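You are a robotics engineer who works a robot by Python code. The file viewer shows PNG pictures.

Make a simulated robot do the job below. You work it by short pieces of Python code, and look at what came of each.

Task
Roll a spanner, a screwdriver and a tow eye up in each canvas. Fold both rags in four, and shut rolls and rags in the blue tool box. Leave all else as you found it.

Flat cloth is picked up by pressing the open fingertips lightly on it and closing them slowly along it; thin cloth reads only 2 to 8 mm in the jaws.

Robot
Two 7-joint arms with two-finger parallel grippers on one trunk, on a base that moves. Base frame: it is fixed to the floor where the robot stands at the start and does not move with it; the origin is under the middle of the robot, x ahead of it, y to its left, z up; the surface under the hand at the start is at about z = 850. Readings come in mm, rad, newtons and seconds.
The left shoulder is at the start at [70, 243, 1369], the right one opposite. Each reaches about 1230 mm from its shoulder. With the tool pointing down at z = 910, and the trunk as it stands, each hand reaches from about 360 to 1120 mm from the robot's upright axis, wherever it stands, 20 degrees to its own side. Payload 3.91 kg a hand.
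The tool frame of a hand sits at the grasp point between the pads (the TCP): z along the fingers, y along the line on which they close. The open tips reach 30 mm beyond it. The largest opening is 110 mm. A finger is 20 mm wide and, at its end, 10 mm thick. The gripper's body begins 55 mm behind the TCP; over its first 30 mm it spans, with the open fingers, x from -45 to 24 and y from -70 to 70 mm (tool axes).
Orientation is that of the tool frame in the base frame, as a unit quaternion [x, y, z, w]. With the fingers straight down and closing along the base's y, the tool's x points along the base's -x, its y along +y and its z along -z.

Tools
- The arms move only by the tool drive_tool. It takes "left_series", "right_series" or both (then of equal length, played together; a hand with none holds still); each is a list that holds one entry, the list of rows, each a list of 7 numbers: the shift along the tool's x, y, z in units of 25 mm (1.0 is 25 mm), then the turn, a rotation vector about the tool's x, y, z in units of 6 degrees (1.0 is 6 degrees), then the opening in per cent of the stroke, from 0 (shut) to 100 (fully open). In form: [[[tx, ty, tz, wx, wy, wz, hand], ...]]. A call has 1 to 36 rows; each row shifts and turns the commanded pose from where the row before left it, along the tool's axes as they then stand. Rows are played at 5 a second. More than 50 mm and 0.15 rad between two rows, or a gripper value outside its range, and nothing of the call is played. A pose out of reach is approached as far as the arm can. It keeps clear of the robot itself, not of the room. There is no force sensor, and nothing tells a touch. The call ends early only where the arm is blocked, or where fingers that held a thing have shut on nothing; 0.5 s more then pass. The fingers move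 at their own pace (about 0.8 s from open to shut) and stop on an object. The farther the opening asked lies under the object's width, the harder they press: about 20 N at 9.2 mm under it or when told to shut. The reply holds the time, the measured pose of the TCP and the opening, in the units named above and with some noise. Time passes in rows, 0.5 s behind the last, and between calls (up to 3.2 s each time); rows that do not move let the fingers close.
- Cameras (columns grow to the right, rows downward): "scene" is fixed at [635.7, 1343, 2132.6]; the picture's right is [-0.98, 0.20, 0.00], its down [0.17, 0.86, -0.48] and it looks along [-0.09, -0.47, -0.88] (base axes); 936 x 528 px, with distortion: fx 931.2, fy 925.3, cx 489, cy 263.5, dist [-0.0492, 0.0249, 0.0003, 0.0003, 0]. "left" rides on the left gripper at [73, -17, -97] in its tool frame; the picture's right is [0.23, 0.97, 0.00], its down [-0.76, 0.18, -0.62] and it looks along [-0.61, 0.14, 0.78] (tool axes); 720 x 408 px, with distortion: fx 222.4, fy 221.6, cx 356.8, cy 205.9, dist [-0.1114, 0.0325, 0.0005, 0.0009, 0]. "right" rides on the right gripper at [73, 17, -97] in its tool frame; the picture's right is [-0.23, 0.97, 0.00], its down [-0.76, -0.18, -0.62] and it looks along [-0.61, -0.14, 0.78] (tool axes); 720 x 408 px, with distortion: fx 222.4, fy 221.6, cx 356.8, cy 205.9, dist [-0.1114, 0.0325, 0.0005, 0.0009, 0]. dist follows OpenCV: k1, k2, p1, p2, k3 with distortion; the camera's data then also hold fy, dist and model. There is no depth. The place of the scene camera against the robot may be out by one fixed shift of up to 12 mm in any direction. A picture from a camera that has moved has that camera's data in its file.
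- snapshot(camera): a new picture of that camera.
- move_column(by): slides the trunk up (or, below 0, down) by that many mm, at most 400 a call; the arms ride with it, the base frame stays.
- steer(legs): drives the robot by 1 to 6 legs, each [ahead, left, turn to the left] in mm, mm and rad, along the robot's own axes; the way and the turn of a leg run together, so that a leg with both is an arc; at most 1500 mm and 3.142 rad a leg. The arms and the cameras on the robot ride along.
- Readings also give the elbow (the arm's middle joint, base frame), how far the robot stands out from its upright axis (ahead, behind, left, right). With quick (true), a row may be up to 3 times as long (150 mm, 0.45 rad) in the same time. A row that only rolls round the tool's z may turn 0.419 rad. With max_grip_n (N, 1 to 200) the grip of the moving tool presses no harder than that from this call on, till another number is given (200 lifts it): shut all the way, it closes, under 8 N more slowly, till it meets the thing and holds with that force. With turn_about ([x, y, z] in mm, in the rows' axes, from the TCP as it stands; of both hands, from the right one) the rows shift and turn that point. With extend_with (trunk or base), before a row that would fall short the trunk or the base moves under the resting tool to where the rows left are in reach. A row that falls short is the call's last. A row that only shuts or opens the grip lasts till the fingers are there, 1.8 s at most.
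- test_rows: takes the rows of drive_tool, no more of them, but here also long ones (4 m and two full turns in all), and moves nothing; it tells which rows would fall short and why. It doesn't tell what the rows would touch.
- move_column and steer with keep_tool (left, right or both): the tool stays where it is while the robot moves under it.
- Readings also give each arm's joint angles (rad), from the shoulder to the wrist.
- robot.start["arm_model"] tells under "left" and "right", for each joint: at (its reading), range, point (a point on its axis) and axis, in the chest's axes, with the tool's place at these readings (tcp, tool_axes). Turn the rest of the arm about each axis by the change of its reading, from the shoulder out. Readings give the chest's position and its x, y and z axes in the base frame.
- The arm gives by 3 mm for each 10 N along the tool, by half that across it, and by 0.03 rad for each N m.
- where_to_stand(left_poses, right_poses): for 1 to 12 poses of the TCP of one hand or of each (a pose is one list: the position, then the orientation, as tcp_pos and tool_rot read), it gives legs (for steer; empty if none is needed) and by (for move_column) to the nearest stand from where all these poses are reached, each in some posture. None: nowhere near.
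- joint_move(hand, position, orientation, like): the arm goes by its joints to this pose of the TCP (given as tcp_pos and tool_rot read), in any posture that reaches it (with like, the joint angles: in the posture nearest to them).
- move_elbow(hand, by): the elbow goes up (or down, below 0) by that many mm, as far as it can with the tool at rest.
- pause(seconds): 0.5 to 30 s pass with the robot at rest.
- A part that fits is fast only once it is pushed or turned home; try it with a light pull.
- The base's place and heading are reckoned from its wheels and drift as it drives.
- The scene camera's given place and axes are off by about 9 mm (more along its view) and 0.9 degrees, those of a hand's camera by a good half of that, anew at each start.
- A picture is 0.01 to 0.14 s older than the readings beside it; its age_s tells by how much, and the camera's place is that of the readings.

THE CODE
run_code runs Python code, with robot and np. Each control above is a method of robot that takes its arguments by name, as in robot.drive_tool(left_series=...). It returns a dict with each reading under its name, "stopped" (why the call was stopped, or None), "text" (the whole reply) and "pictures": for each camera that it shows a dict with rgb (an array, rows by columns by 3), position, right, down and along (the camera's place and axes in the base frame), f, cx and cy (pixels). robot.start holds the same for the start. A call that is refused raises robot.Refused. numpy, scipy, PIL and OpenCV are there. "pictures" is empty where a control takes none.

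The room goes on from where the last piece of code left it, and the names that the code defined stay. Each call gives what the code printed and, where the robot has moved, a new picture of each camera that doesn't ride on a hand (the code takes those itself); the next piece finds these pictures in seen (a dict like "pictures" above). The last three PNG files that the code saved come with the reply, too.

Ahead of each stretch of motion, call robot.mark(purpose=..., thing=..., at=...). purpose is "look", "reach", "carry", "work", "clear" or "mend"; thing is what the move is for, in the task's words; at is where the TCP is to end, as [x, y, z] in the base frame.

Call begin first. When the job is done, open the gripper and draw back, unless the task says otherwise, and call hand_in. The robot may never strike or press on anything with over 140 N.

Request:
begin()

```text
The code runs in /workdir/runs/start0.
t: 0.0
left_tcp_pos: [86.3, 957.0, 1008.2]
left_tool_rot: [0.0, 1.0, -0.001, 0.0]
left_gripper_width: 110.0
left_joint angles: [1.103, 0.651, 1.843, 1.738, -1.206, -1.656, -2.426]
left_elbow: [430.0, 598.0, 1176.0]
right_tcp_pos: [632.5, 106.0, 1006.9]
right_tool_rot: [0.0, 1.0, -0.001, 0.0]
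right_gripper_width: 110.0
right_joint angles: [1.134, 0.346, -1.41, 1.887, 1.175, -1.695, 1.482]
right_elbow: [545.0, -391.0, 1154.0]
trunk travel left (down, up): [-814.0, 126.0]
robot x, y, heading: [1.7, 0.7, -0.003]
stands out: [680.0, 270.0, 1030.0, 460.0]
chest position: [10.8, 6.2, 1368.0]
chest axes: [[1.0, -0.0001, -0.0079], [0.0001, 1.0, -0.0045], [0.0079, 0.0045, 1.0]]
at 0 s; pictures: scene
```

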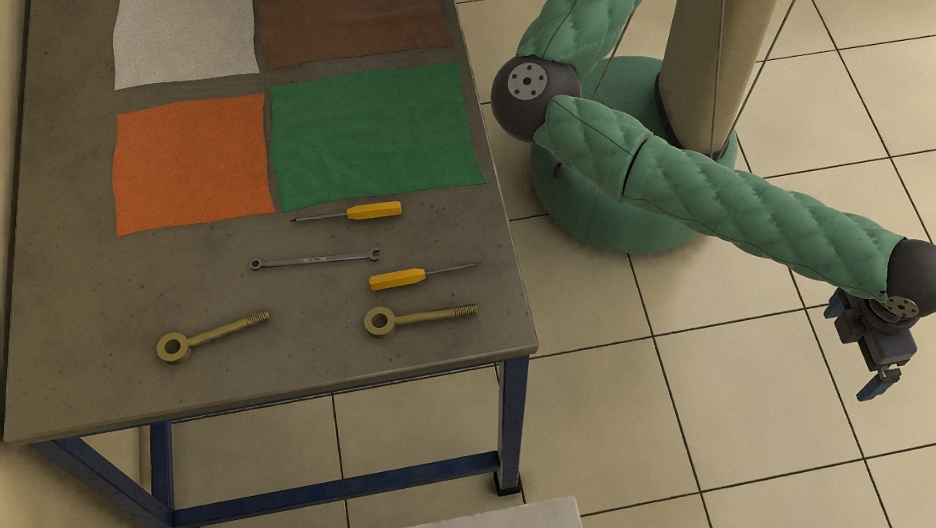

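```python
from PIL import Image
import cv2
print(robot.start.keys())
print(robot.start['text'])
print(robot.start['arm_model'])
pics={}
for c in ['scene','left','right']:
    r=robot.snapshot(camera=c)
    p=r['pictures'][c]; pics[c]=p
    print(c,{k:v for k,v in p.items() if k!='rgb'})
    Image.fromarray(p['rgb']).resize((p['rgb'].shape[1]*2,p['rgb'].shape[0]*2),Image.LANCZOS).save(c+'.png')
```

```text
dict_keys(['stopped', 'text', 't', 'left_tcp_pos', 'left_tool_rot', 'left_gripper_width', 'left_joint angles', 'left_elbow', 'right_tcp_pos', 'right_tool_rot', 'right_gripper_width', 'right_joint angles', 'right_elbow', 'trunk travel left (down, up)', 'robot x, y, heading', 'stands out', 'chest position', 'chest axes', 'pictures', 'arm_model'])
t: 0.0
left_tcp_pos: [86.3, 957.0, 1008.2]
left_tool_rot: [0.0, 1.0, -0.001, 0.0]
left_gripper_width: 110.0
left_joint angles: [1.103, 0.651, 1.843, 1.738, -1.206, -1.656, -2.426]
left_elbow: [430.0, 598.0, 1176.0]
right_tcp_pos: [632.5, 106.0, 1006.9]
right_tool_rot: [0.0, 1.0, -0.001, 0.0]
right_gripper_width: 110.0
right_joint angles: [1.134, 0.346, -1.41, 1.887, 1.175, -1.695, 1.482]
right_elbow: [545.0, -391.0, 1154.0]
trunk travel left (down, up): [-814.0, 126.0]
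robot x, y, heading: [1.7, 0.7, -0.003]
stands out: [680.0, 270.0, 1030.0, 460.0]
chest position: [10.8, 6.2, 1368.0]
chest axes: [[1.0, -0.0001, -0.0079], [0.0001, 1.0, -0.0045], [0.0079, 0.0045, 1.0]]
{'left': {'at': [1.10322, 0.65066, 1.84342, 1.73922, -1.2055, -1.65684, -2.42531], 'range': [[-1.15192, 2.96706], [-0.40143, 2.56563], [-2.56563, 2.56563], [0.03491, 2.51327], [-2.86234, 2.86234], [-2.00713, 2.00713], [-3.00197, 3.00197]], 'point': [[59.1, 149.7, 1.9], [59.1, 236.3, 2.3], [174.8, 334.8, -54.5], [420.9, 593.2, -186.3], [322.8, 724.6, -186.4], [67.3, 946.5, -159.4], [68.1, 946.9, -214.4]], 'axis': [[0.0, -1.0, -0.0045], [0.4436, -0.004, 0.8962], [-0.7131, -0.6073, 0.3503], [0.2811, 0.21, 0.9364], [0.7526, -0.6536, -0.0794], [0.6565, 0.7541, 0.0153], [-0.0151, -0.0072, 0.9999]], 'slides': [False, False, False, False, False, False, False], 'tcp': [70.2, 947.8, -349.4], 'tool_axes': [[-0.9999, 0.0001, -0.0151], [0.0, 1.0, 0.0072], [0.0151, 0.0072, -0.9999]]}, 'right': {'at': [1.13394, 0.3454, -1.4097, 1.88583, 1.17373, -1.69419, 1.48144], 'range': [[-1.15192, 2.96706], [-0.40143, 2.56563], [-2.56563, 2.56563], [0.03491, 2.51327], [-2.86234, 2.86234], [-2.00713, 2.00713], [-3.00197, 3.00197]], 'point': [[59.1, -162.1, 0.5], [59.1, -248.7, 0.1], [198.0, -303.3, -63.6], [535.7, -396.3, -211.9], [584.1, -239.8, -204.6], [613.6, 95.4, -159.7], [614.5, 95.8, -214.7]], 'axis': [[0.0, -1.0, -0.0045], [-0.4159, 0.0041, -0.9094], [0.8557, -0.3367, -0.3928], [0.3611, -0.155, 0.9195], [0.0871, 0.9874, 0.1322], [0.9959, -0.0898, 0.0143], [0.0151, 0.0079, -0.9999]], 'slides': [False, False, False, False, False, False, False], 'tcp': [616.5, 96.9, -349.6], 'tool_axes': [[-0.9999, 0.0005, -0.0151], [0.0004, 1.0, 0.0079], [0.0151, 0.0079, -0.9999]]}}
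scene {'position': array([ 635.7, 1343. , 2132.6]), 'right': array([-0.9801,  0.1986,  0.    ]), 'down': array([ 0.1745,  0.8609, -0.4778]), 'along': array([-0.0949, -0.4683, -0.8784]), 'f': 931.2, 'cx': 489.0, 'cy': 263.5, 'fy': 925.3, 'dist': array([-0.0492,  0.0249,  0.0003,  0.0003,  0.    ]), 'model': 'radial', 'age_s': 0.035}
left {'position': array([  13.8,  940.4, 1104.9]), 'right': array([-2.278e-01,  9.737e-01, -9.000e-04]), 'down': array([0.7613, 0.1788, 0.6233]), 'along': array([ 0.607 ,  0.1414, -0.782 ]), 'f': 222.4, 'cx': 356.8, 'cy': 205.9, 'fy': 221.6, 'dist': array([-0.1114,  0.0325,  0.0005,  0.0009,  0.    ]), 'model': 'radial', 'age_s': 0.048}
right {'position': array([ 559.4,  121.2, 1103.6]), 'right': array([ 2.269e-01,  9.739e-01, -3.000e-04]), 'down': array([ 0.7614, -0.1773,  0.6235]), 'along': array([ 0.6072, -0.1417, -0.7818]), 'f': 222.4, 'cx': 356.8, 'cy': 205.9, 'fy': 221.6, 'dist': array([-0.1114,  0.0325,  0.0005,  0.0009,  0.    ]), 'model': 'radial', 'age_s': 0.028}
at 0 s; pictures: scene.png, left.png, right.png
```

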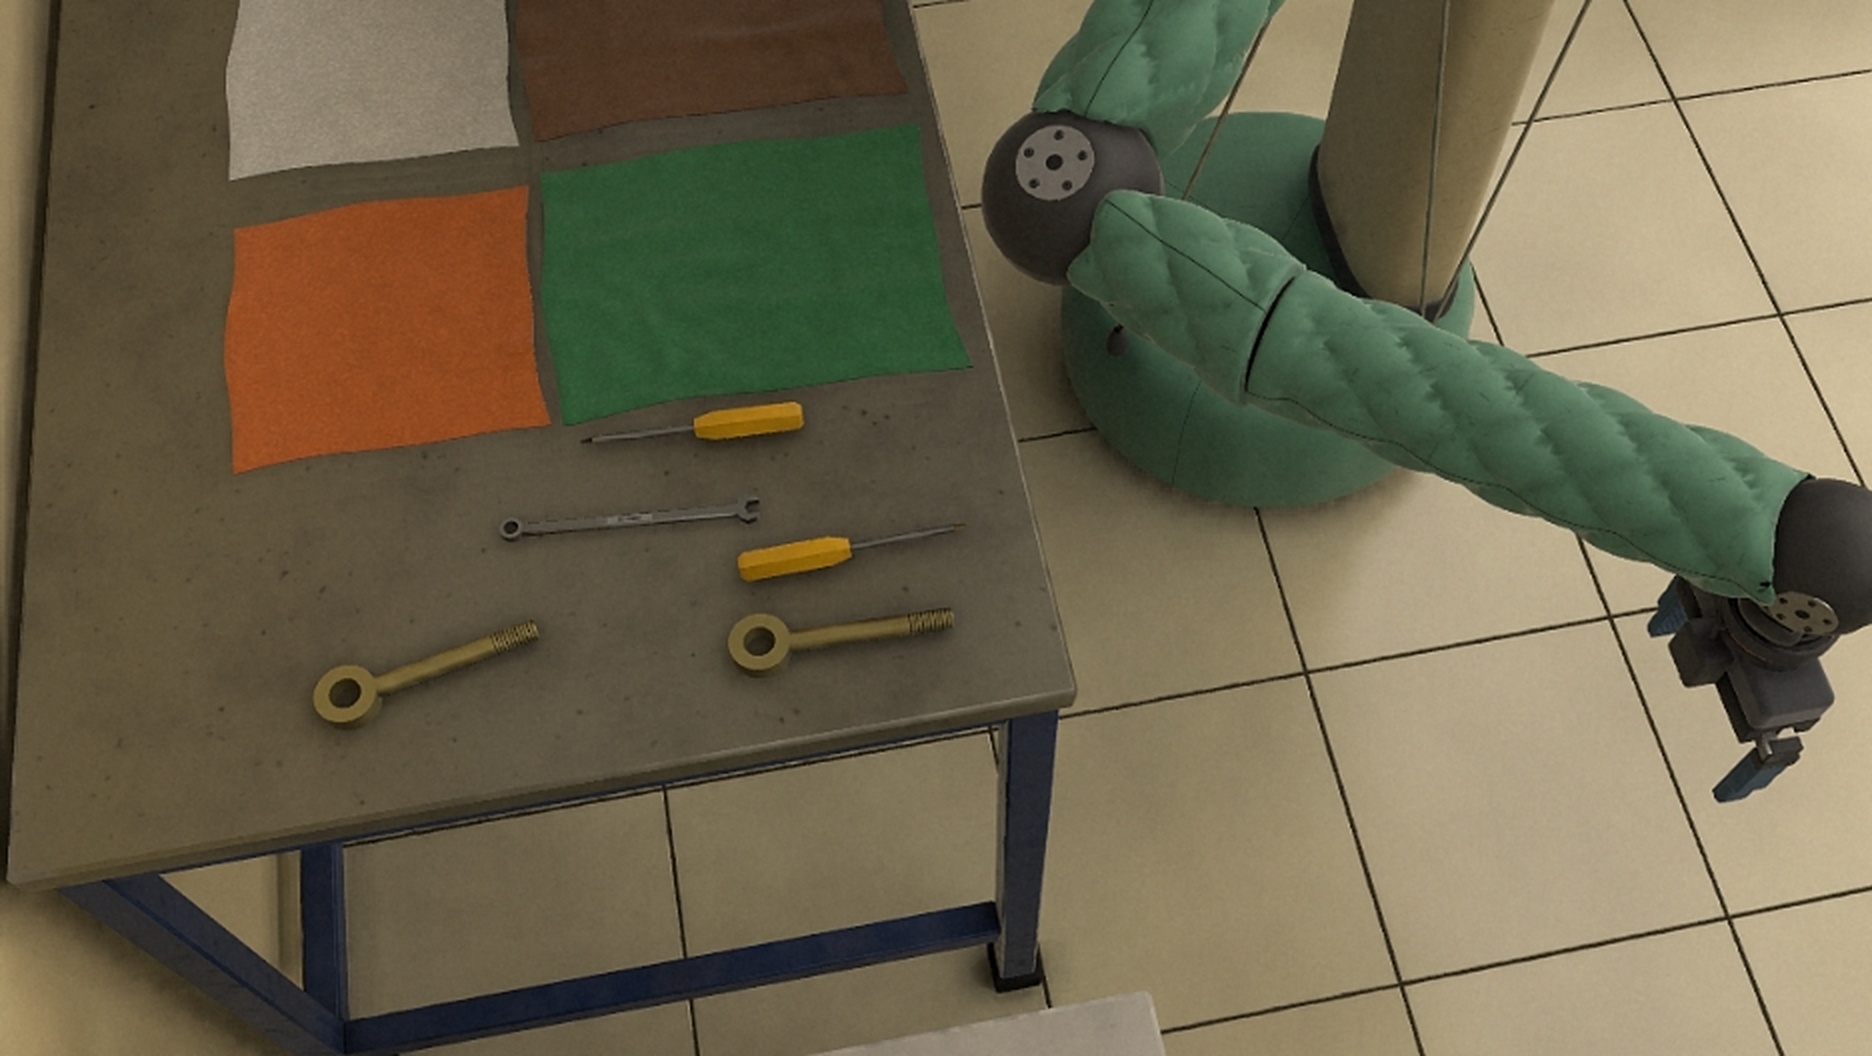

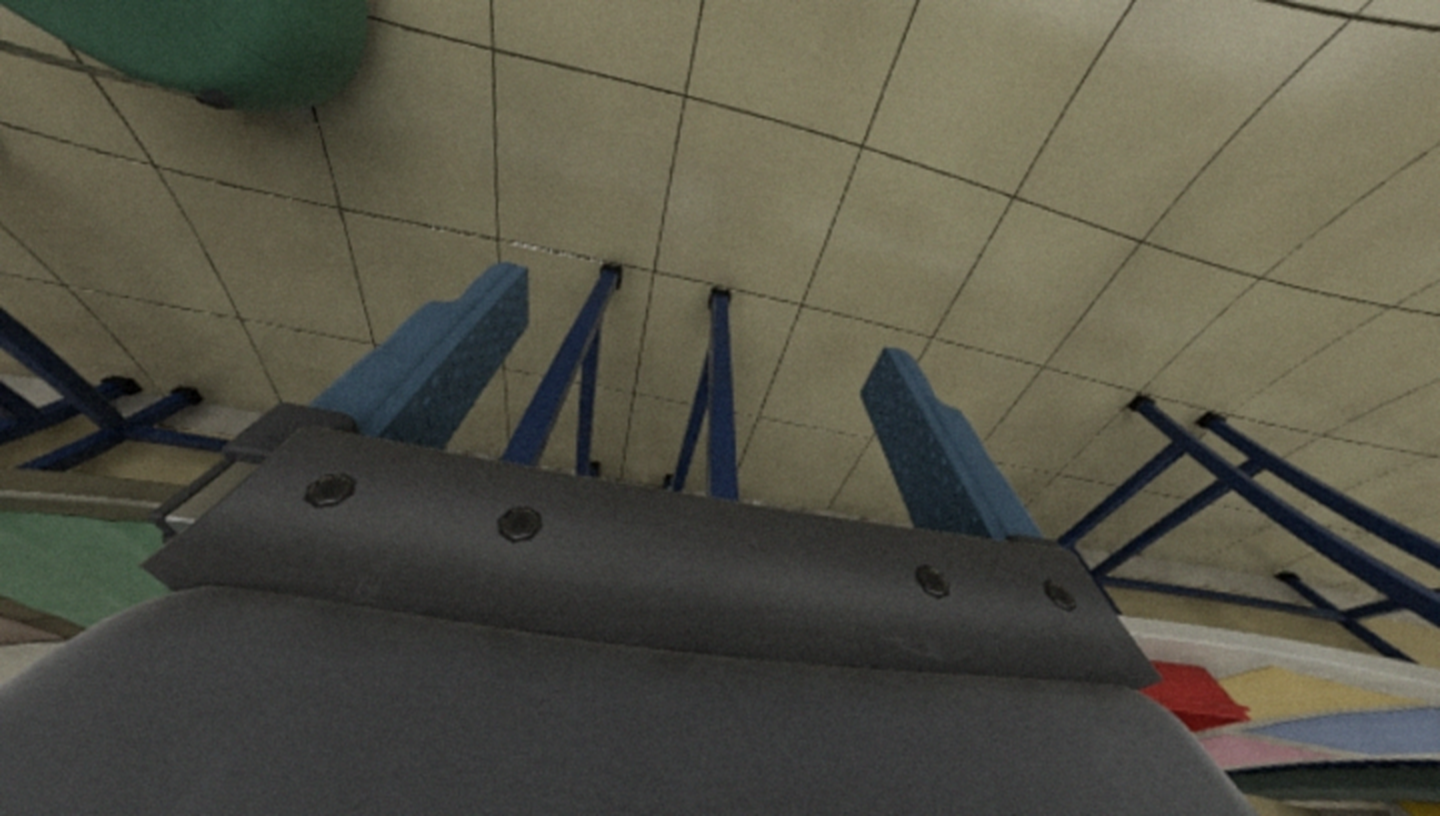

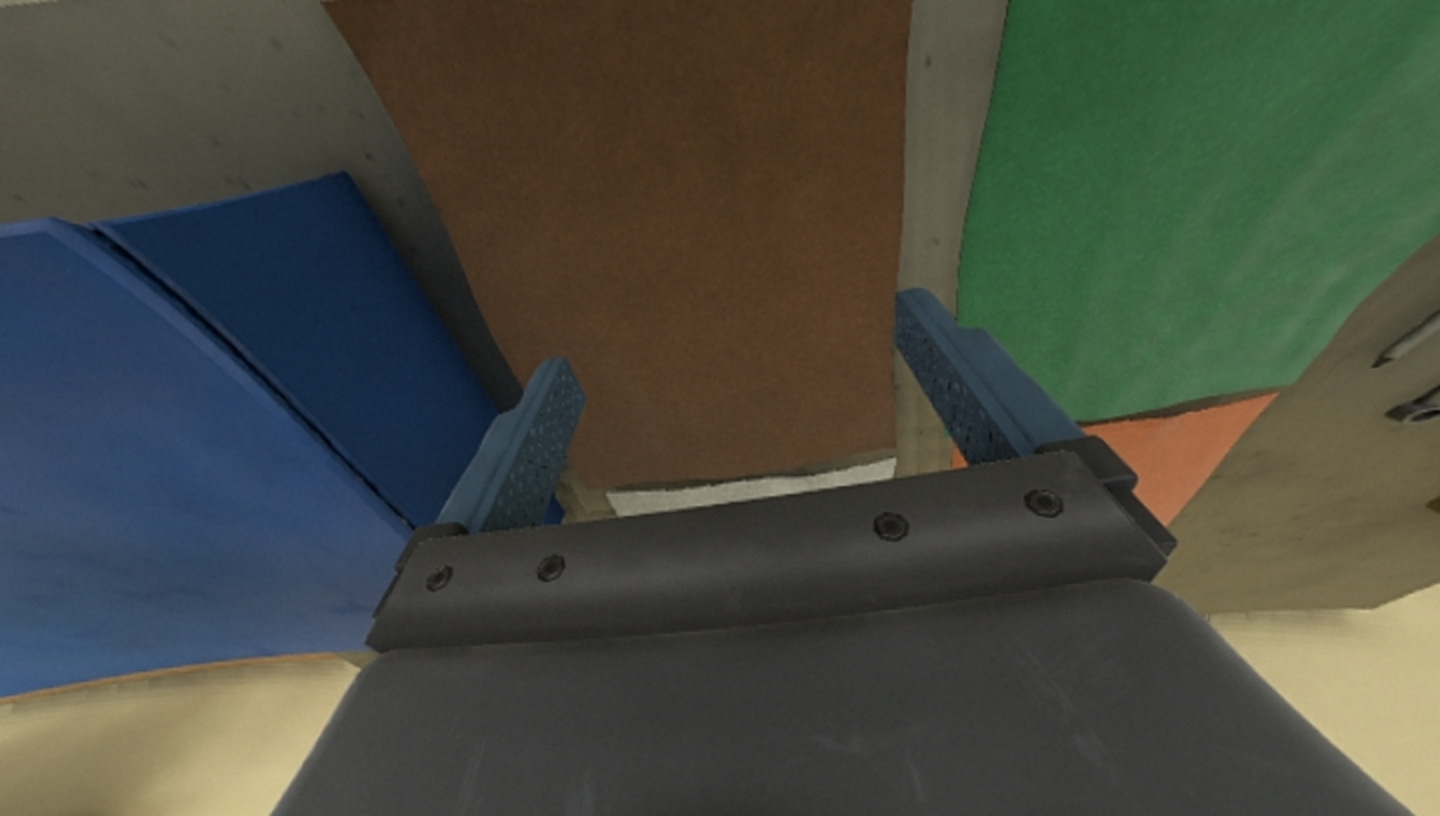

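```python
from scipy.spatial.transform import Rotation as Rot, Slerp
np.set_printoptions(precision=1,suppress=True,linewidth=160)
def Kof(p): return np.array([[p['f'],0,p['cx']],[0,p['fy'],p['cy']],[0,0,1.]])
def Rof(p): return np.array([p['right'],p['down'],p['along']],float)
def ray(p,uv):
    uv=np.array(uv,float).reshape(-1,1,2)
    n=cv2.undistortPointsIter(uv,Kof(p),np.array(p['dist'],float),None,None,(cv2.TERM_CRITERIA_COUNT|cv2.TERM_CRITERIA_EPS,100,1e-9)).reshape(-1,2)
    d=np.c_[n,np.ones(len(n))]@Rof(p)
    return d/np.linalg.norm(d,axis=1,keepdims=True)
def bp(p,uv,z=850):
    d=ray(p,uv); o=np.array(p['position'],float)
    t=(z-o[2])/d[:,2]
    return o+d*t[:,None]
def proj(p,X):
    X=np.array(X,float).reshape(-1,3)
    c=(X-p['position'])@Rof(p).T
    x=c[:,0]/c[:,2]; y=c[:,1]/c[:,2]
    k1,k2,p1,p2,k3=p['dist']
    r2=x*x+y*y; f=1+k1*r2+k2*r2*r2+k3*r2**3
    xd=x*f+2*p1*x*y+p2*(r2+2*x*x); yd=y*f+p1*(r2+2*y*y)+2*p2*x*y
    uv=np.c_[p['f']*xd+p['cx'],p['fy']*yd+p['cy']]
    uv[(c[:,2]<=1)|(r2>7)]=-1e4
    return uv
def ortho(p,x0,x1,y0,y1,z=850,s=1.0,grid=50,name=None):
    # picture: up = +x, left = +y
    W=int((y1-y0)*s);H=int((x1-x0)*s)
    ys=y1-(np.arange(W)+.5)/s; xs=x1-(np.arange(H)+.5)/s
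    Y,X=np.meshgrid(ys,xs)
    uv=proj(p,np.c_[X.ravel(),Y.ravel(),np.full(X.size,z)]).astype(np.float32)
    im=cv2.remap(p['rgb'],uv[:,0].reshape(H,W),uv[:,1].reshape(H,W),cv2.INTER_CUBIC)
    if grid:
        ov=im.copy()
        for x in range(int(np.ceil(x0/grid))*grid,int(x1)+1,grid):
            r=int((x1-x)*s); cv2.line(ov,(0,r),(W,r),(255,255,255),1)
        for y in range(int(np.ceil(y0/grid))*grid,int(y1)+1,grid):
            c=int((y1-y)*s); cv2.line(ov,(c,0),(c,H),(255,255,255),1)
        im=cv2.addWeighted(im,.78,ov,.22,0)
        for x in range(int(np.ceil(x0/grid))*grid,int(x1)+1,grid):
            r=int((x1-x)*s); cv2.putText(im,str(x),(2,r-2),0,.4,(255,255,0),1)
        for y in range(int(np.ceil(y0/grid))*grid,int(y1)+1,grid):
            c=int((y1-y)*s); cv2.putText(im,str(y),(c+2,12),0,.4,(0,255,255),1)
    if name: Image.fromarray(im).save(name)
    return im
def show(p,name,k=2,crop=None,gain=1.0):
    im=p['rgb']
    if crop: im=im[crop[1]:crop[3],crop[0]:crop[2]]
    im=np.clip(im*gain,0,255).astype(np.uint8)
    Image.fromarray(im).resize((int(im.shape[1]*k),int(im.shape[0]*k)),Image.LANCZOS).save(name)
def snap(c): return robot.snapshot(camera=c)['pictures'][c]
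ortho(pics['scene'],400,1300,-100,1150,s=1.2,name='o1.png')
ortho(pics['right'],400,1300,-500,750,s=1.2,name='o2.png')
```

```text
at 0 s; pictures: o1.png, o2.png
```

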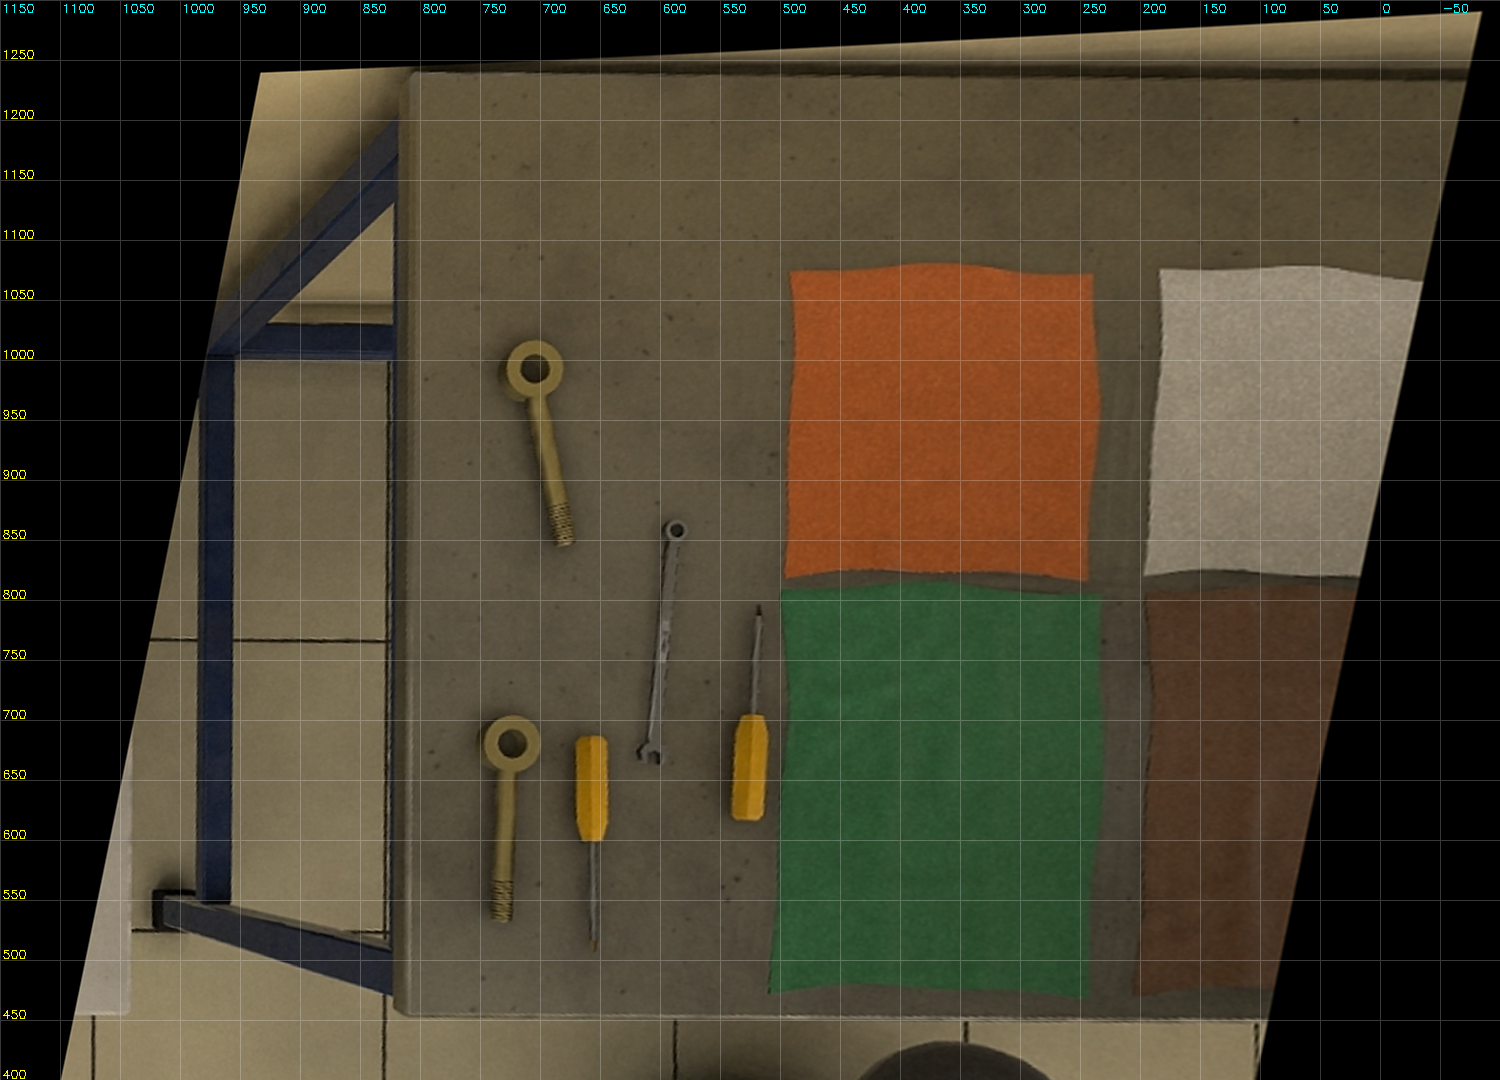

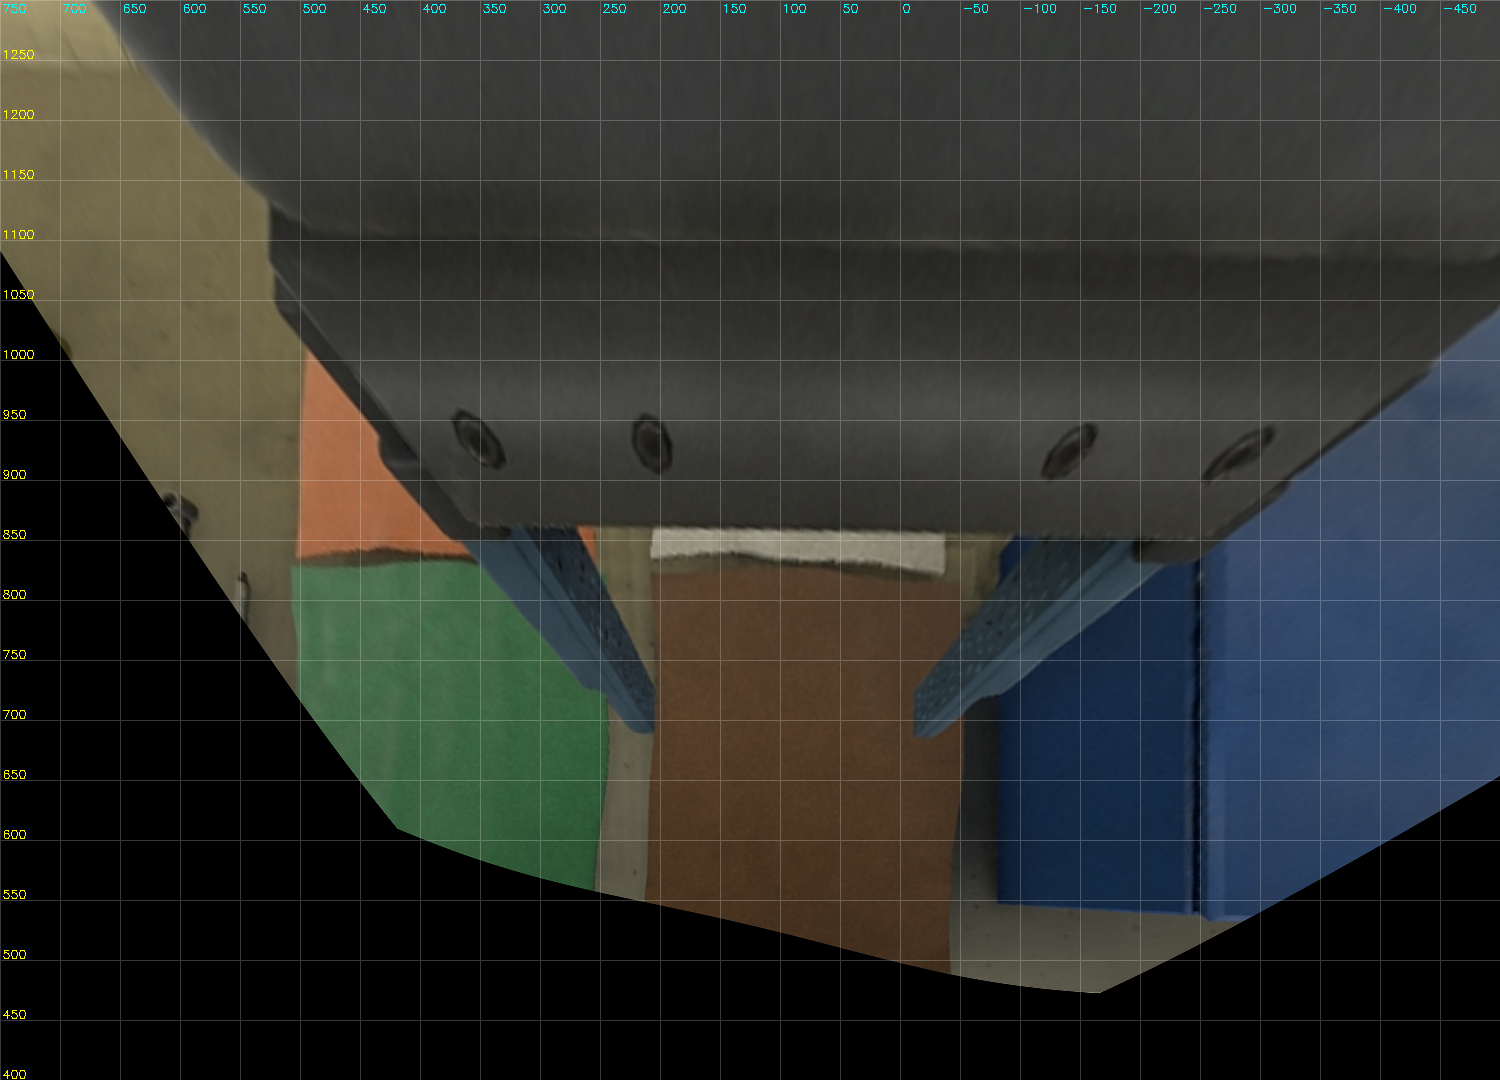

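```python
R0=Rot.from_quat([0,1,0,0])
def ori(yaw=0,pitch=0,roll=0):
    # yaw about base z; pitch>0: fingers point toward the hand's own 'ahead' (+x at yaw 0); roll>0: fingers point toward +y at yaw 0
    return Rot.from_euler('z',yaw,degrees=True)*Rot.from_euler('x',roll,degrees=True)*Rot.from_euler('y',-pitch,degrees=True)*R0
last=dict(robot.start)
cmd={h:[np.array(last[h+'_tcp_pos'],float),Rot.from_quat(last[h+'_tool_rot']),100.] for h in ('left','right')}
def meas(h): return np.array(last[h+'_tcp_pos'],float),Rot.from_quat(last[h+'_tool_rot'])
def seg(a,b,v=40,w=0.13,n=None):
    d=np.linalg.norm(b[0]-a[0]); rv=(a[1].inv()*b[1]).as_rotvec(); an=np.linalg.norm(rv)
    if n is None: n=max(1,int(np.ceil(d/v-1e-6)),int(np.ceil(an/w-1e-6)))
    return [[a[0]+(b[0]-a[0])*i/n,a[1]*Rot.from_rotvec(rv*i/n),a[2]+(b[2]-a[2])*i/n] for i in range(1,n+1)]
def W(p=None,R=None,g=None,v=40,n=None,w=0.13): return dict(p=p,R=R,g=g,v=v,n=n,w=w)
def plan(h,wps,start=None):
    cur=start or cmd[h]; out=[]
    for wp in wps:
        b=[cur[0] if wp['p'] is None else np.array(wp['p'],float),cur[1] if wp['R'] is None else wp['R'],cur[2] if wp['g'] is None else wp['g']/1.1]
        out+=seg(cur,b,wp['v'],wp['w'],wp['n']); cur=b
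    return out
def torows(a,poses):
    rows=[]
    for b in poses:
        t=a[1].inv().apply(b[0]-a[0])/25; w=np.degrees((a[1].inv()*b[1]).as_rotvec())/6
        rows.append([float(x) for x in (*t,*w,min(100,max(0,b[2])))]); a=b
    return rows
def status(r):
    s=f"t={r.get('t')} stopped={r.get('stopped')}"
    for h in ('left','right'):
        p,R=meas(h); e=np.degrees((cmd[h][1].inv()*R).magnitude())
        s+=f"\n {h}: {p} err {p-cmd[h][0]} {e:.1f}deg w={last[h+'_gripper_width']} q={last[h+'_joint angles']} el={last[h+'_elbow']}"
    print(s)
def play(L=None,Rr=None,quiet=False,**kw):
    P={'left':L,'right':Rr}; P={h:list(v) for h,v in P.items() if v}
    n=max(len(v) for v in P.values())
    for h in P: P[h]+= [P[h][-1]]*(n-len(P[h]))
    k=int(np.ceil(n/36)); m=int(np.ceil(n/k))
    for i in range(0,n,m):
        a={h+'_series':[torows(cmd[h],P[h][i:i+m])] for h in P}
        r=robot.drive_tool(**a,**kw); last.update(r)
        for h in P: cmd[h]=list(P[h][i:i+m][-1])
        if r['stopped']:
            print('STOPPED',r['text']); status(r)
            for h in P: cmd[h][0],cmd[h][1]=meas(h)
            return r
    if not quiet: status(r)
    return r
def go(h,wps,**kw):
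    P=plan(h,wps); return play(P if h=='left' else None,P if h=='right' else None,**kw)
def test(h,wps):
    cur=cmd[h]; P=plan(h,[dict(w,n=1) for w in wps])
    r=robot.test_rows(**{h+'_series':[torows(cur,P)]}); print(r['text'])
test('right',[W([520,-120,1270],ori(0,15))])
```

```text
every row is in reach
at 0 s; pictures: scene
```

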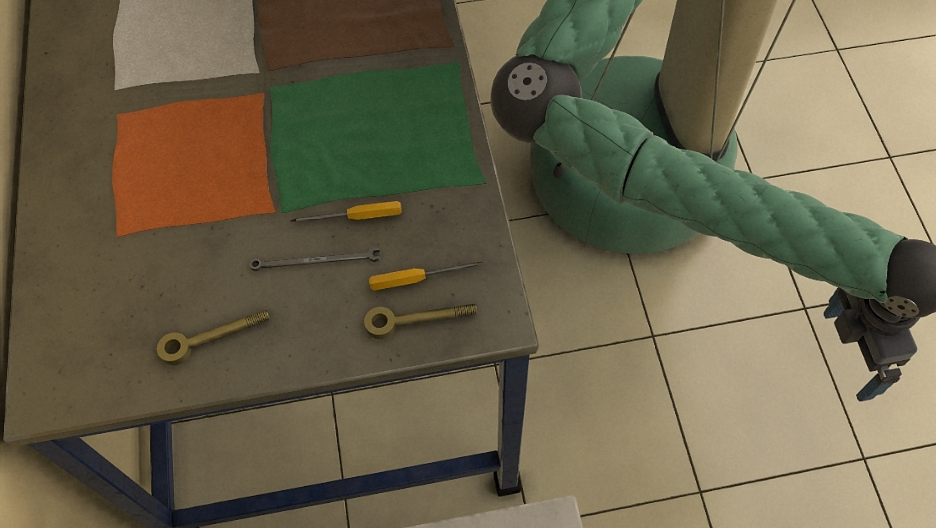

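```python
robot.mark(purpose='look',thing='blue tool box',at=[540,-160,1250])
r=go('right',[W([600,40,1110],ori(0,5)),W([540,-160,1250],ori(0,15))])
pr1=snap('right'); show(pr1,'r.png',2)
ortho(pr1,400,1350,-900,500,s=1.0,name='o2.png')
```

```text
t=3.4 stopped=None
 left: [  86.1  956.5 1008.7] err [-0.2 -0.5  0.5] 0.1deg w=110.0 q=[1.101, 0.651, 1.845, 1.731, -1.208, -1.655, -2.419] el=[430.0, 599.0, 1175.0]
 right: [ 538.2 -163.4 1250.9] err [-1.8 -3.4  0.9] 0.2deg w=110.0 q=[1.396, 0.913, -1.199, 2.454, 1.41, -1.78, 1.478] el=[424.9, -650.0, 1320.0]
at 3 s; pictures: scene, r.png, o2.png
```

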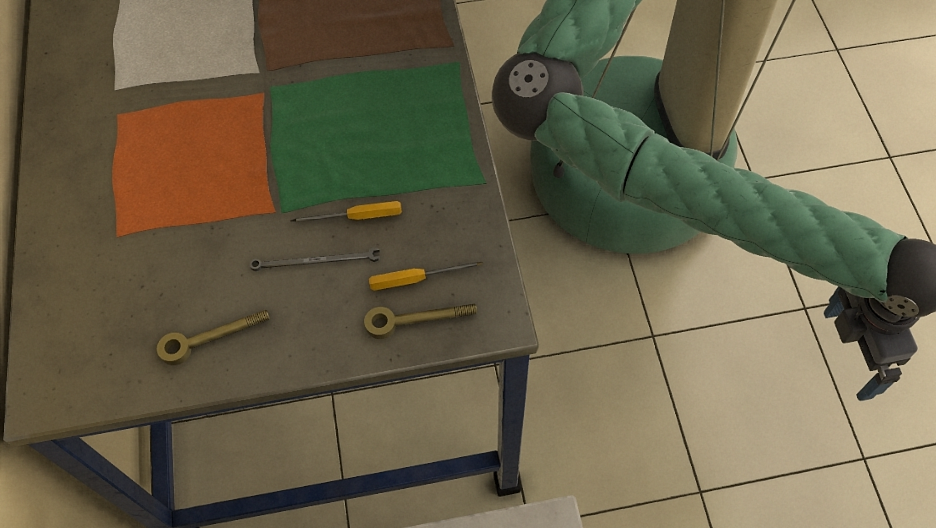

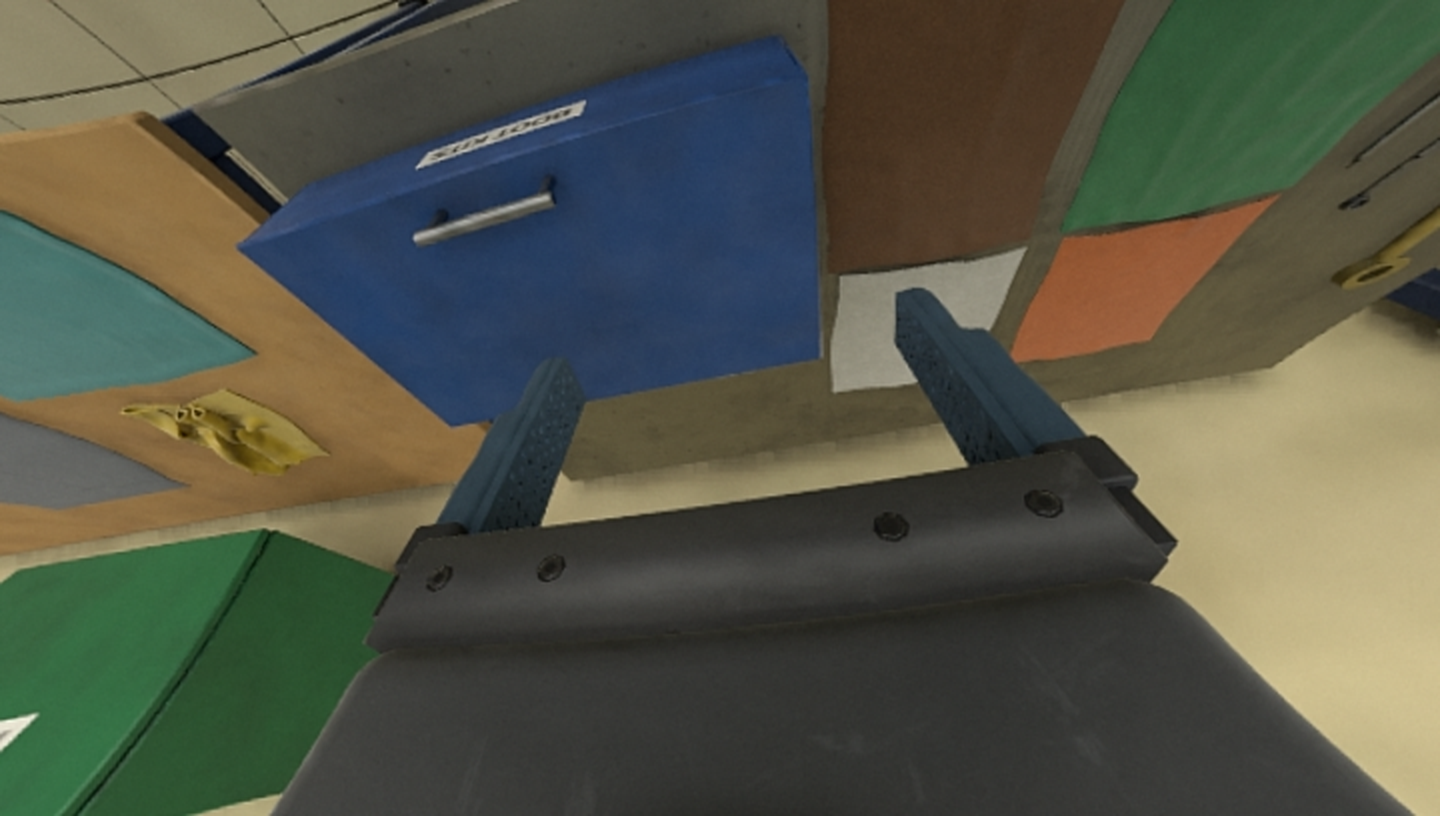

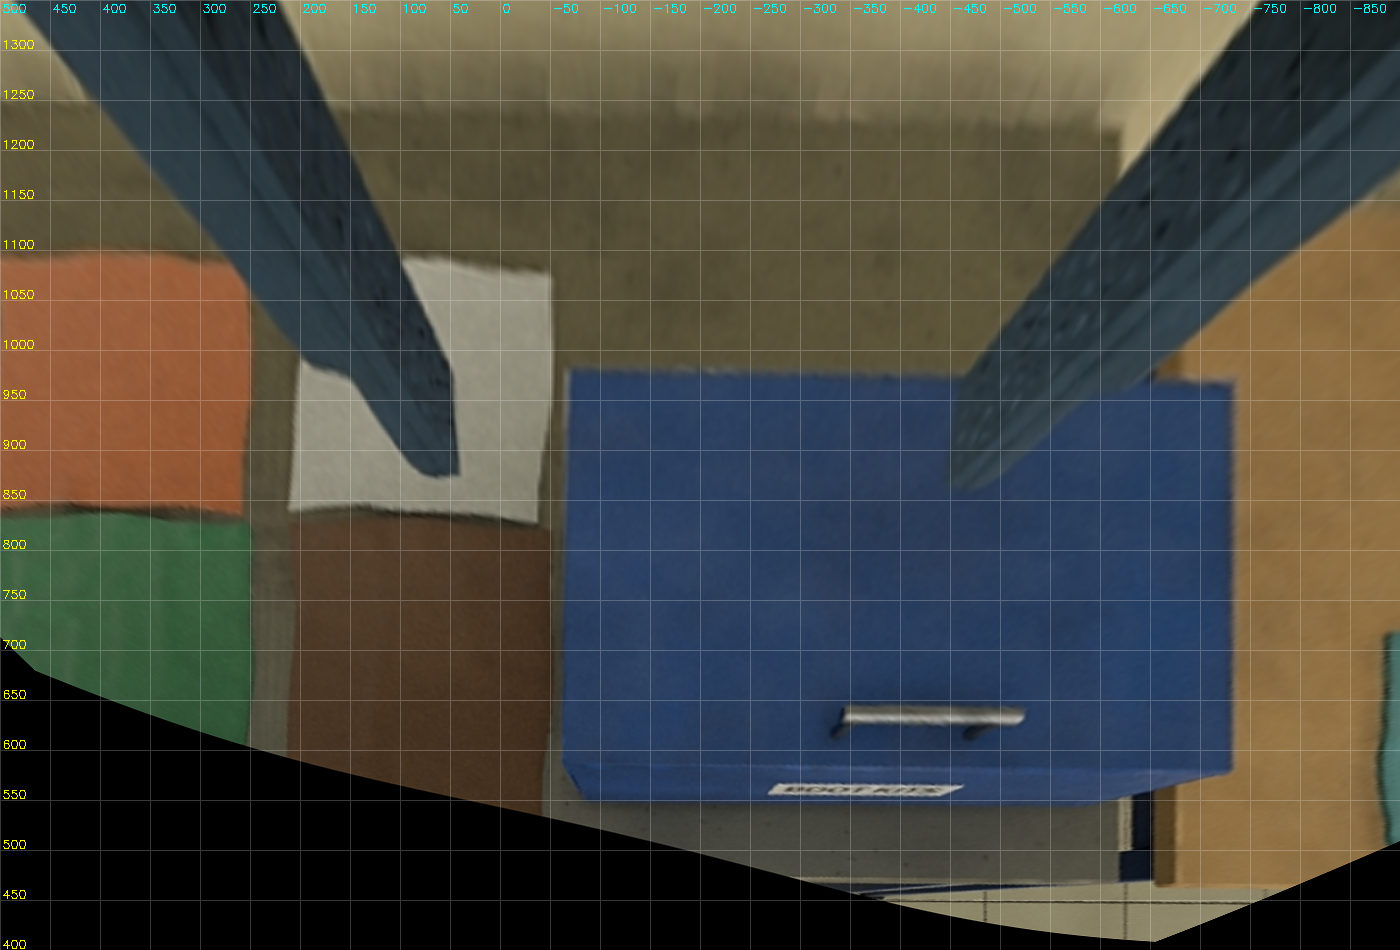

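```python
def zoom(p,crop,k=4,name=None,gain=1.3,step=20,pts=None):
    x0,y0,x1,y1=crop
    im=np.clip(p['rgb'][y0:y1,x0:x1]*gain,0,255).astype(np.uint8)
    im=cv2.resize(im,None,fx=k,fy=k,interpolation=cv2.INTER_CUBIC)
    for x in range(int(np.ceil(x0/step))*step,x1,step):
        c=int((x-x0+.5)*k); cv2.line(im,(c,0),(c,8),(255,255,0),1); cv2.putText(im,str(x),(c+2,18),0,.4,(255,255,0),1)
    for y in range(int(np.ceil(y0/step))*step,y1,step):
        c=int((y-y0+.5)*k); cv2.line(im,(0,c),(8,c),(255,255,0),1); cv2.putText(im,str(y),(10,c+4),0,.4,(255,255,0),1)
    if pts is not None:
        for u,v in pts:
            cv2.circle(im,(int((u-x0+.5)*k),int((v-y0+.5)*k)),3,(255,0,0),1)
    if name: Image.fromarray(im).save(name)
    return im
def tips(h,w=110):
    p,R=meas(h)
    return np.array([p+R.apply([sx*10,sy*(w/2+d),30]) for sy in(-1,1) for sx in(-1,1) for d in (0,10)])
zoom(pr1,(100,0,460,260),4,'a.png',pts=proj(pr1,tips('right')))
zoom(pr1,(400,60,720,260),5,'b.png',pts=proj(pr1,tips('right')))
zoom(pics['right'],(0,60,360,360),4,'c.png')
print(pr1['position'])
```

```text
[ 442.3 -147.8 1325.3]
at 3 s; pictures: a.png, b.png, c.png
```

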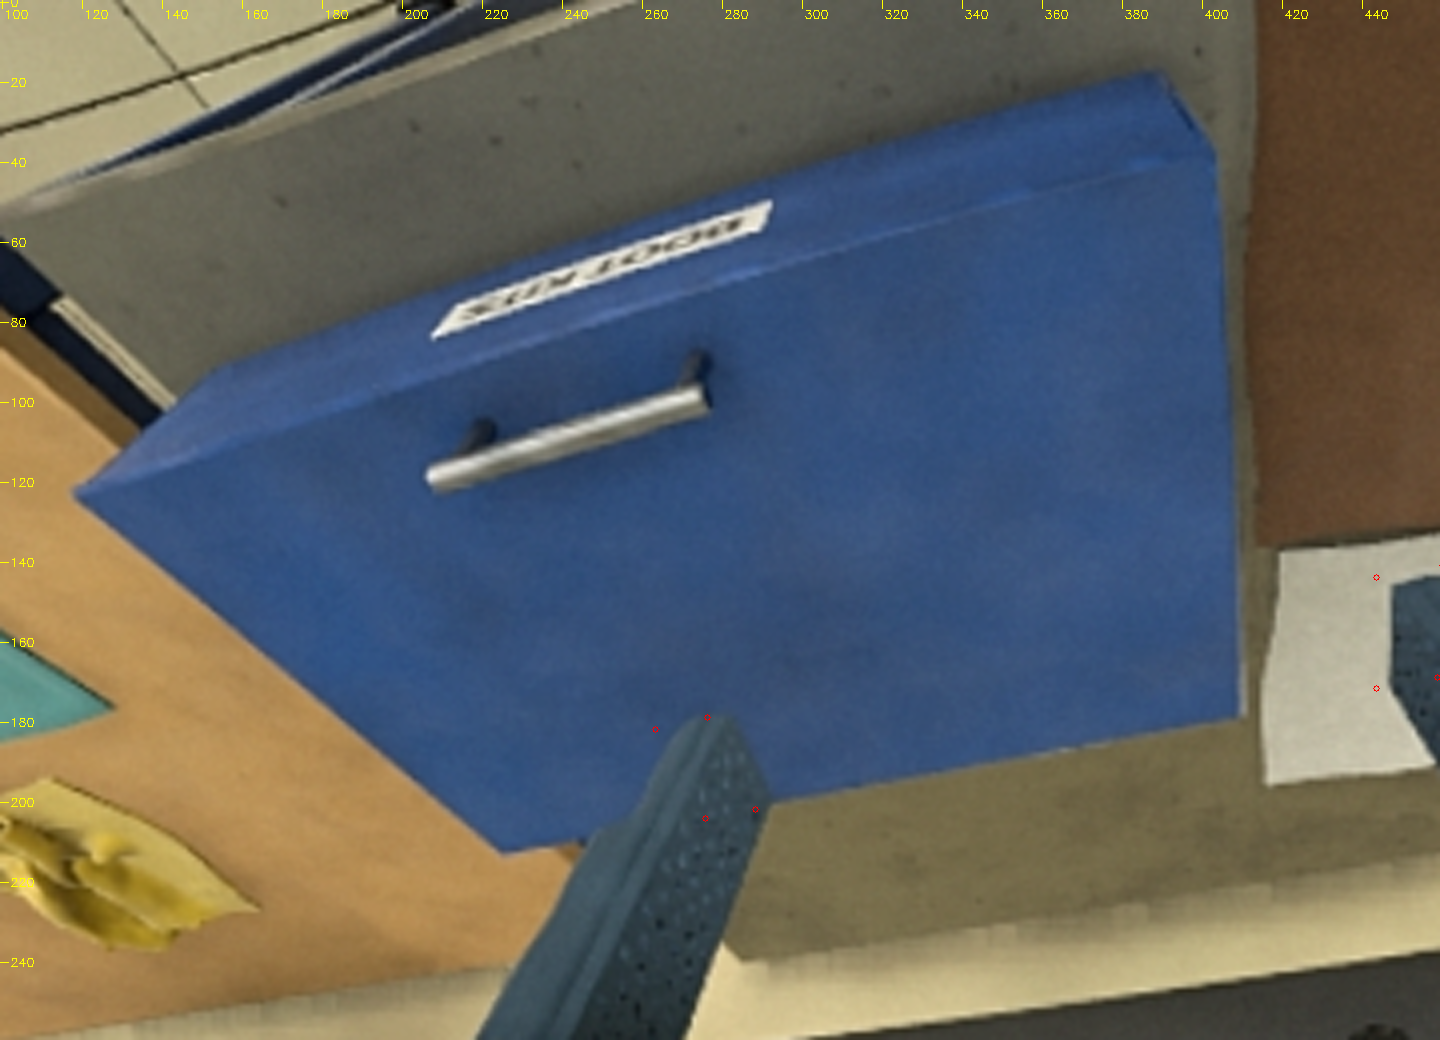

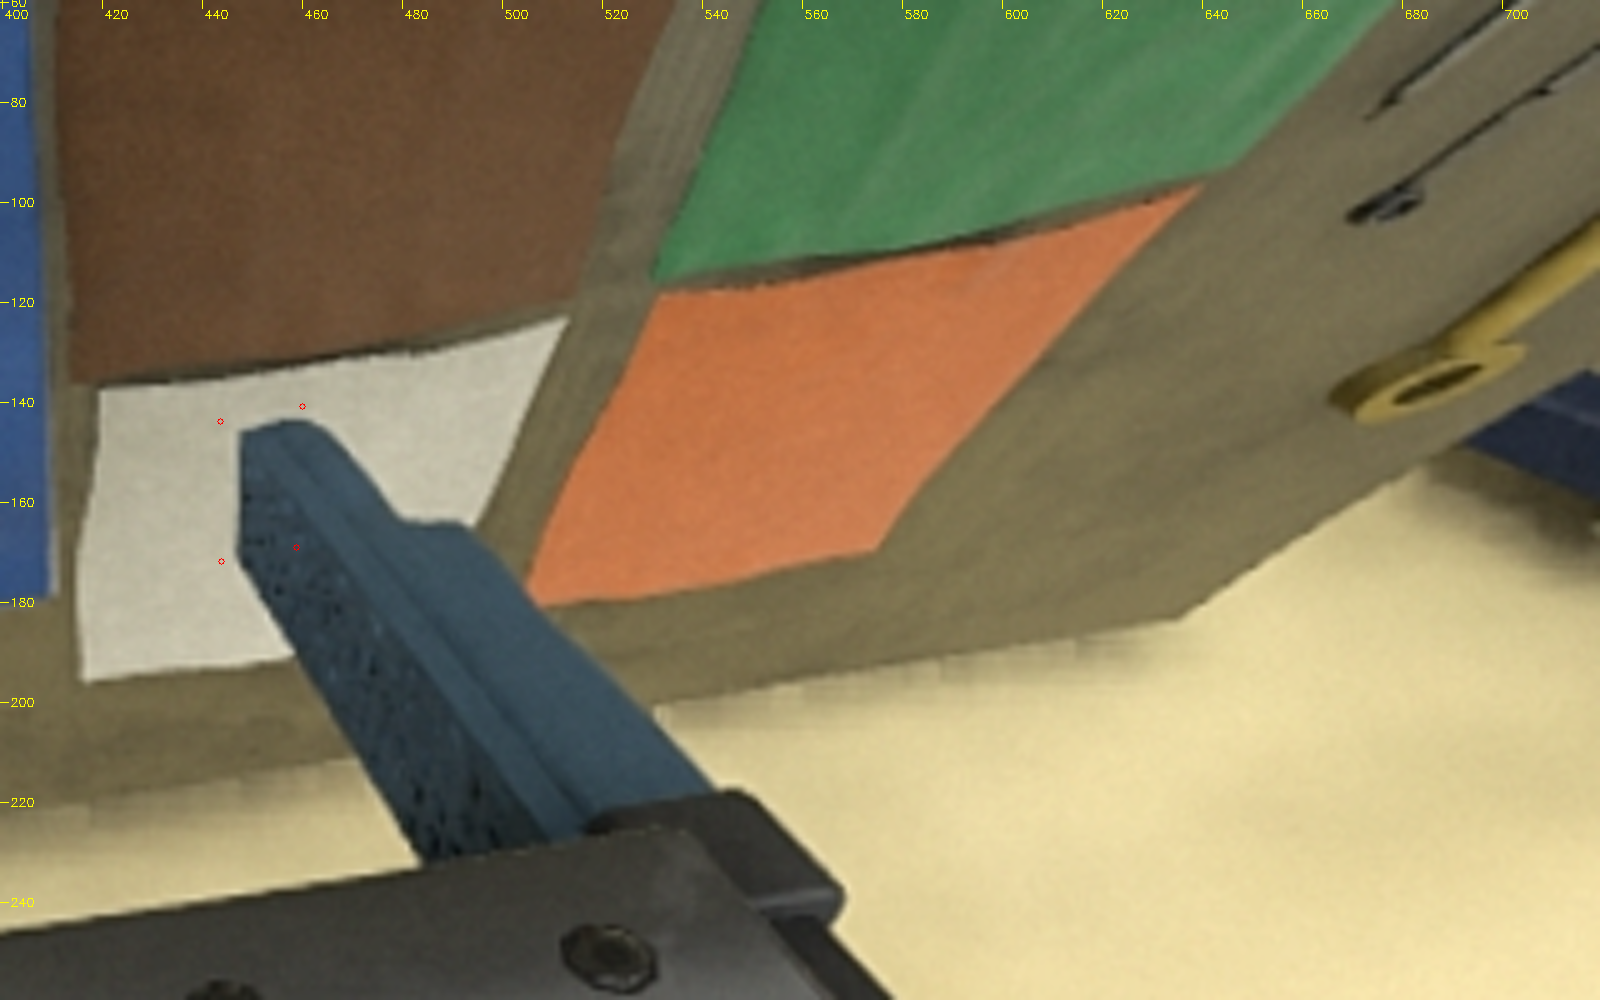

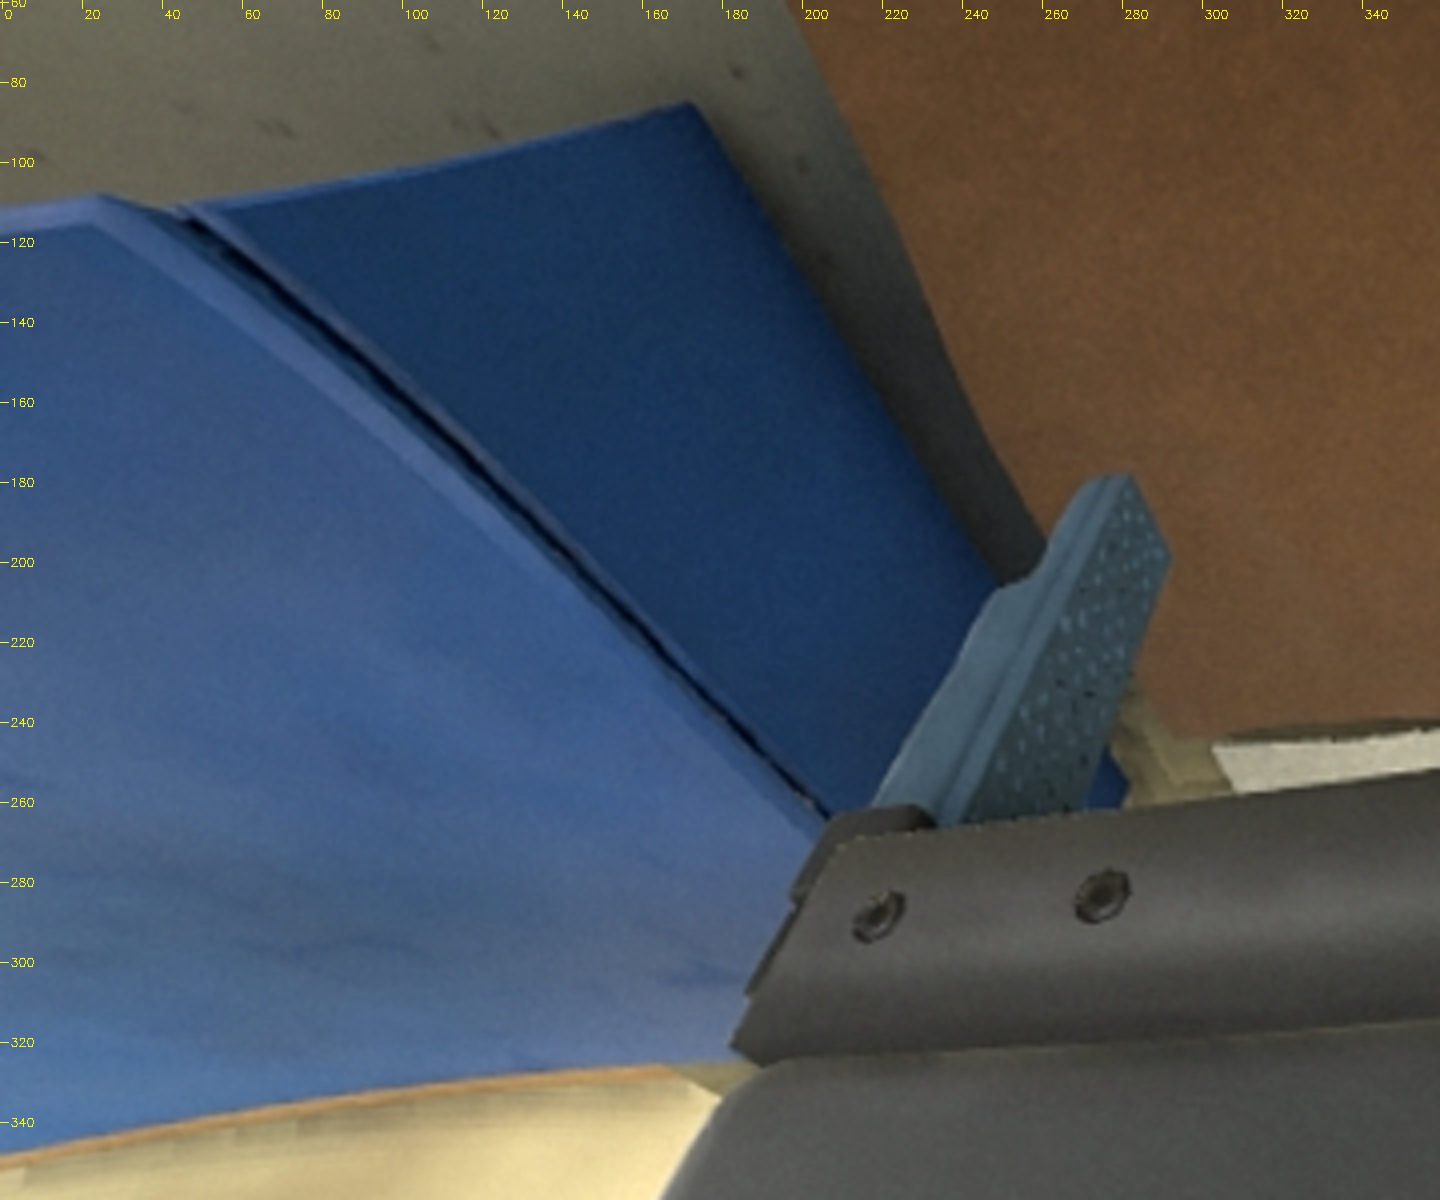

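```python
zoom(pics['right'],(400,120,720,320),5,'a.png')
zoom(pics['scene'],(100,0,500,280),4,'b.png')
zoom(pics['left'],(200,100,520,300),5,'c.png',pts=proj(pics['left'],tips('left')))
```

```text
at 3 s; pictures: a.png, b.png, c.png
```

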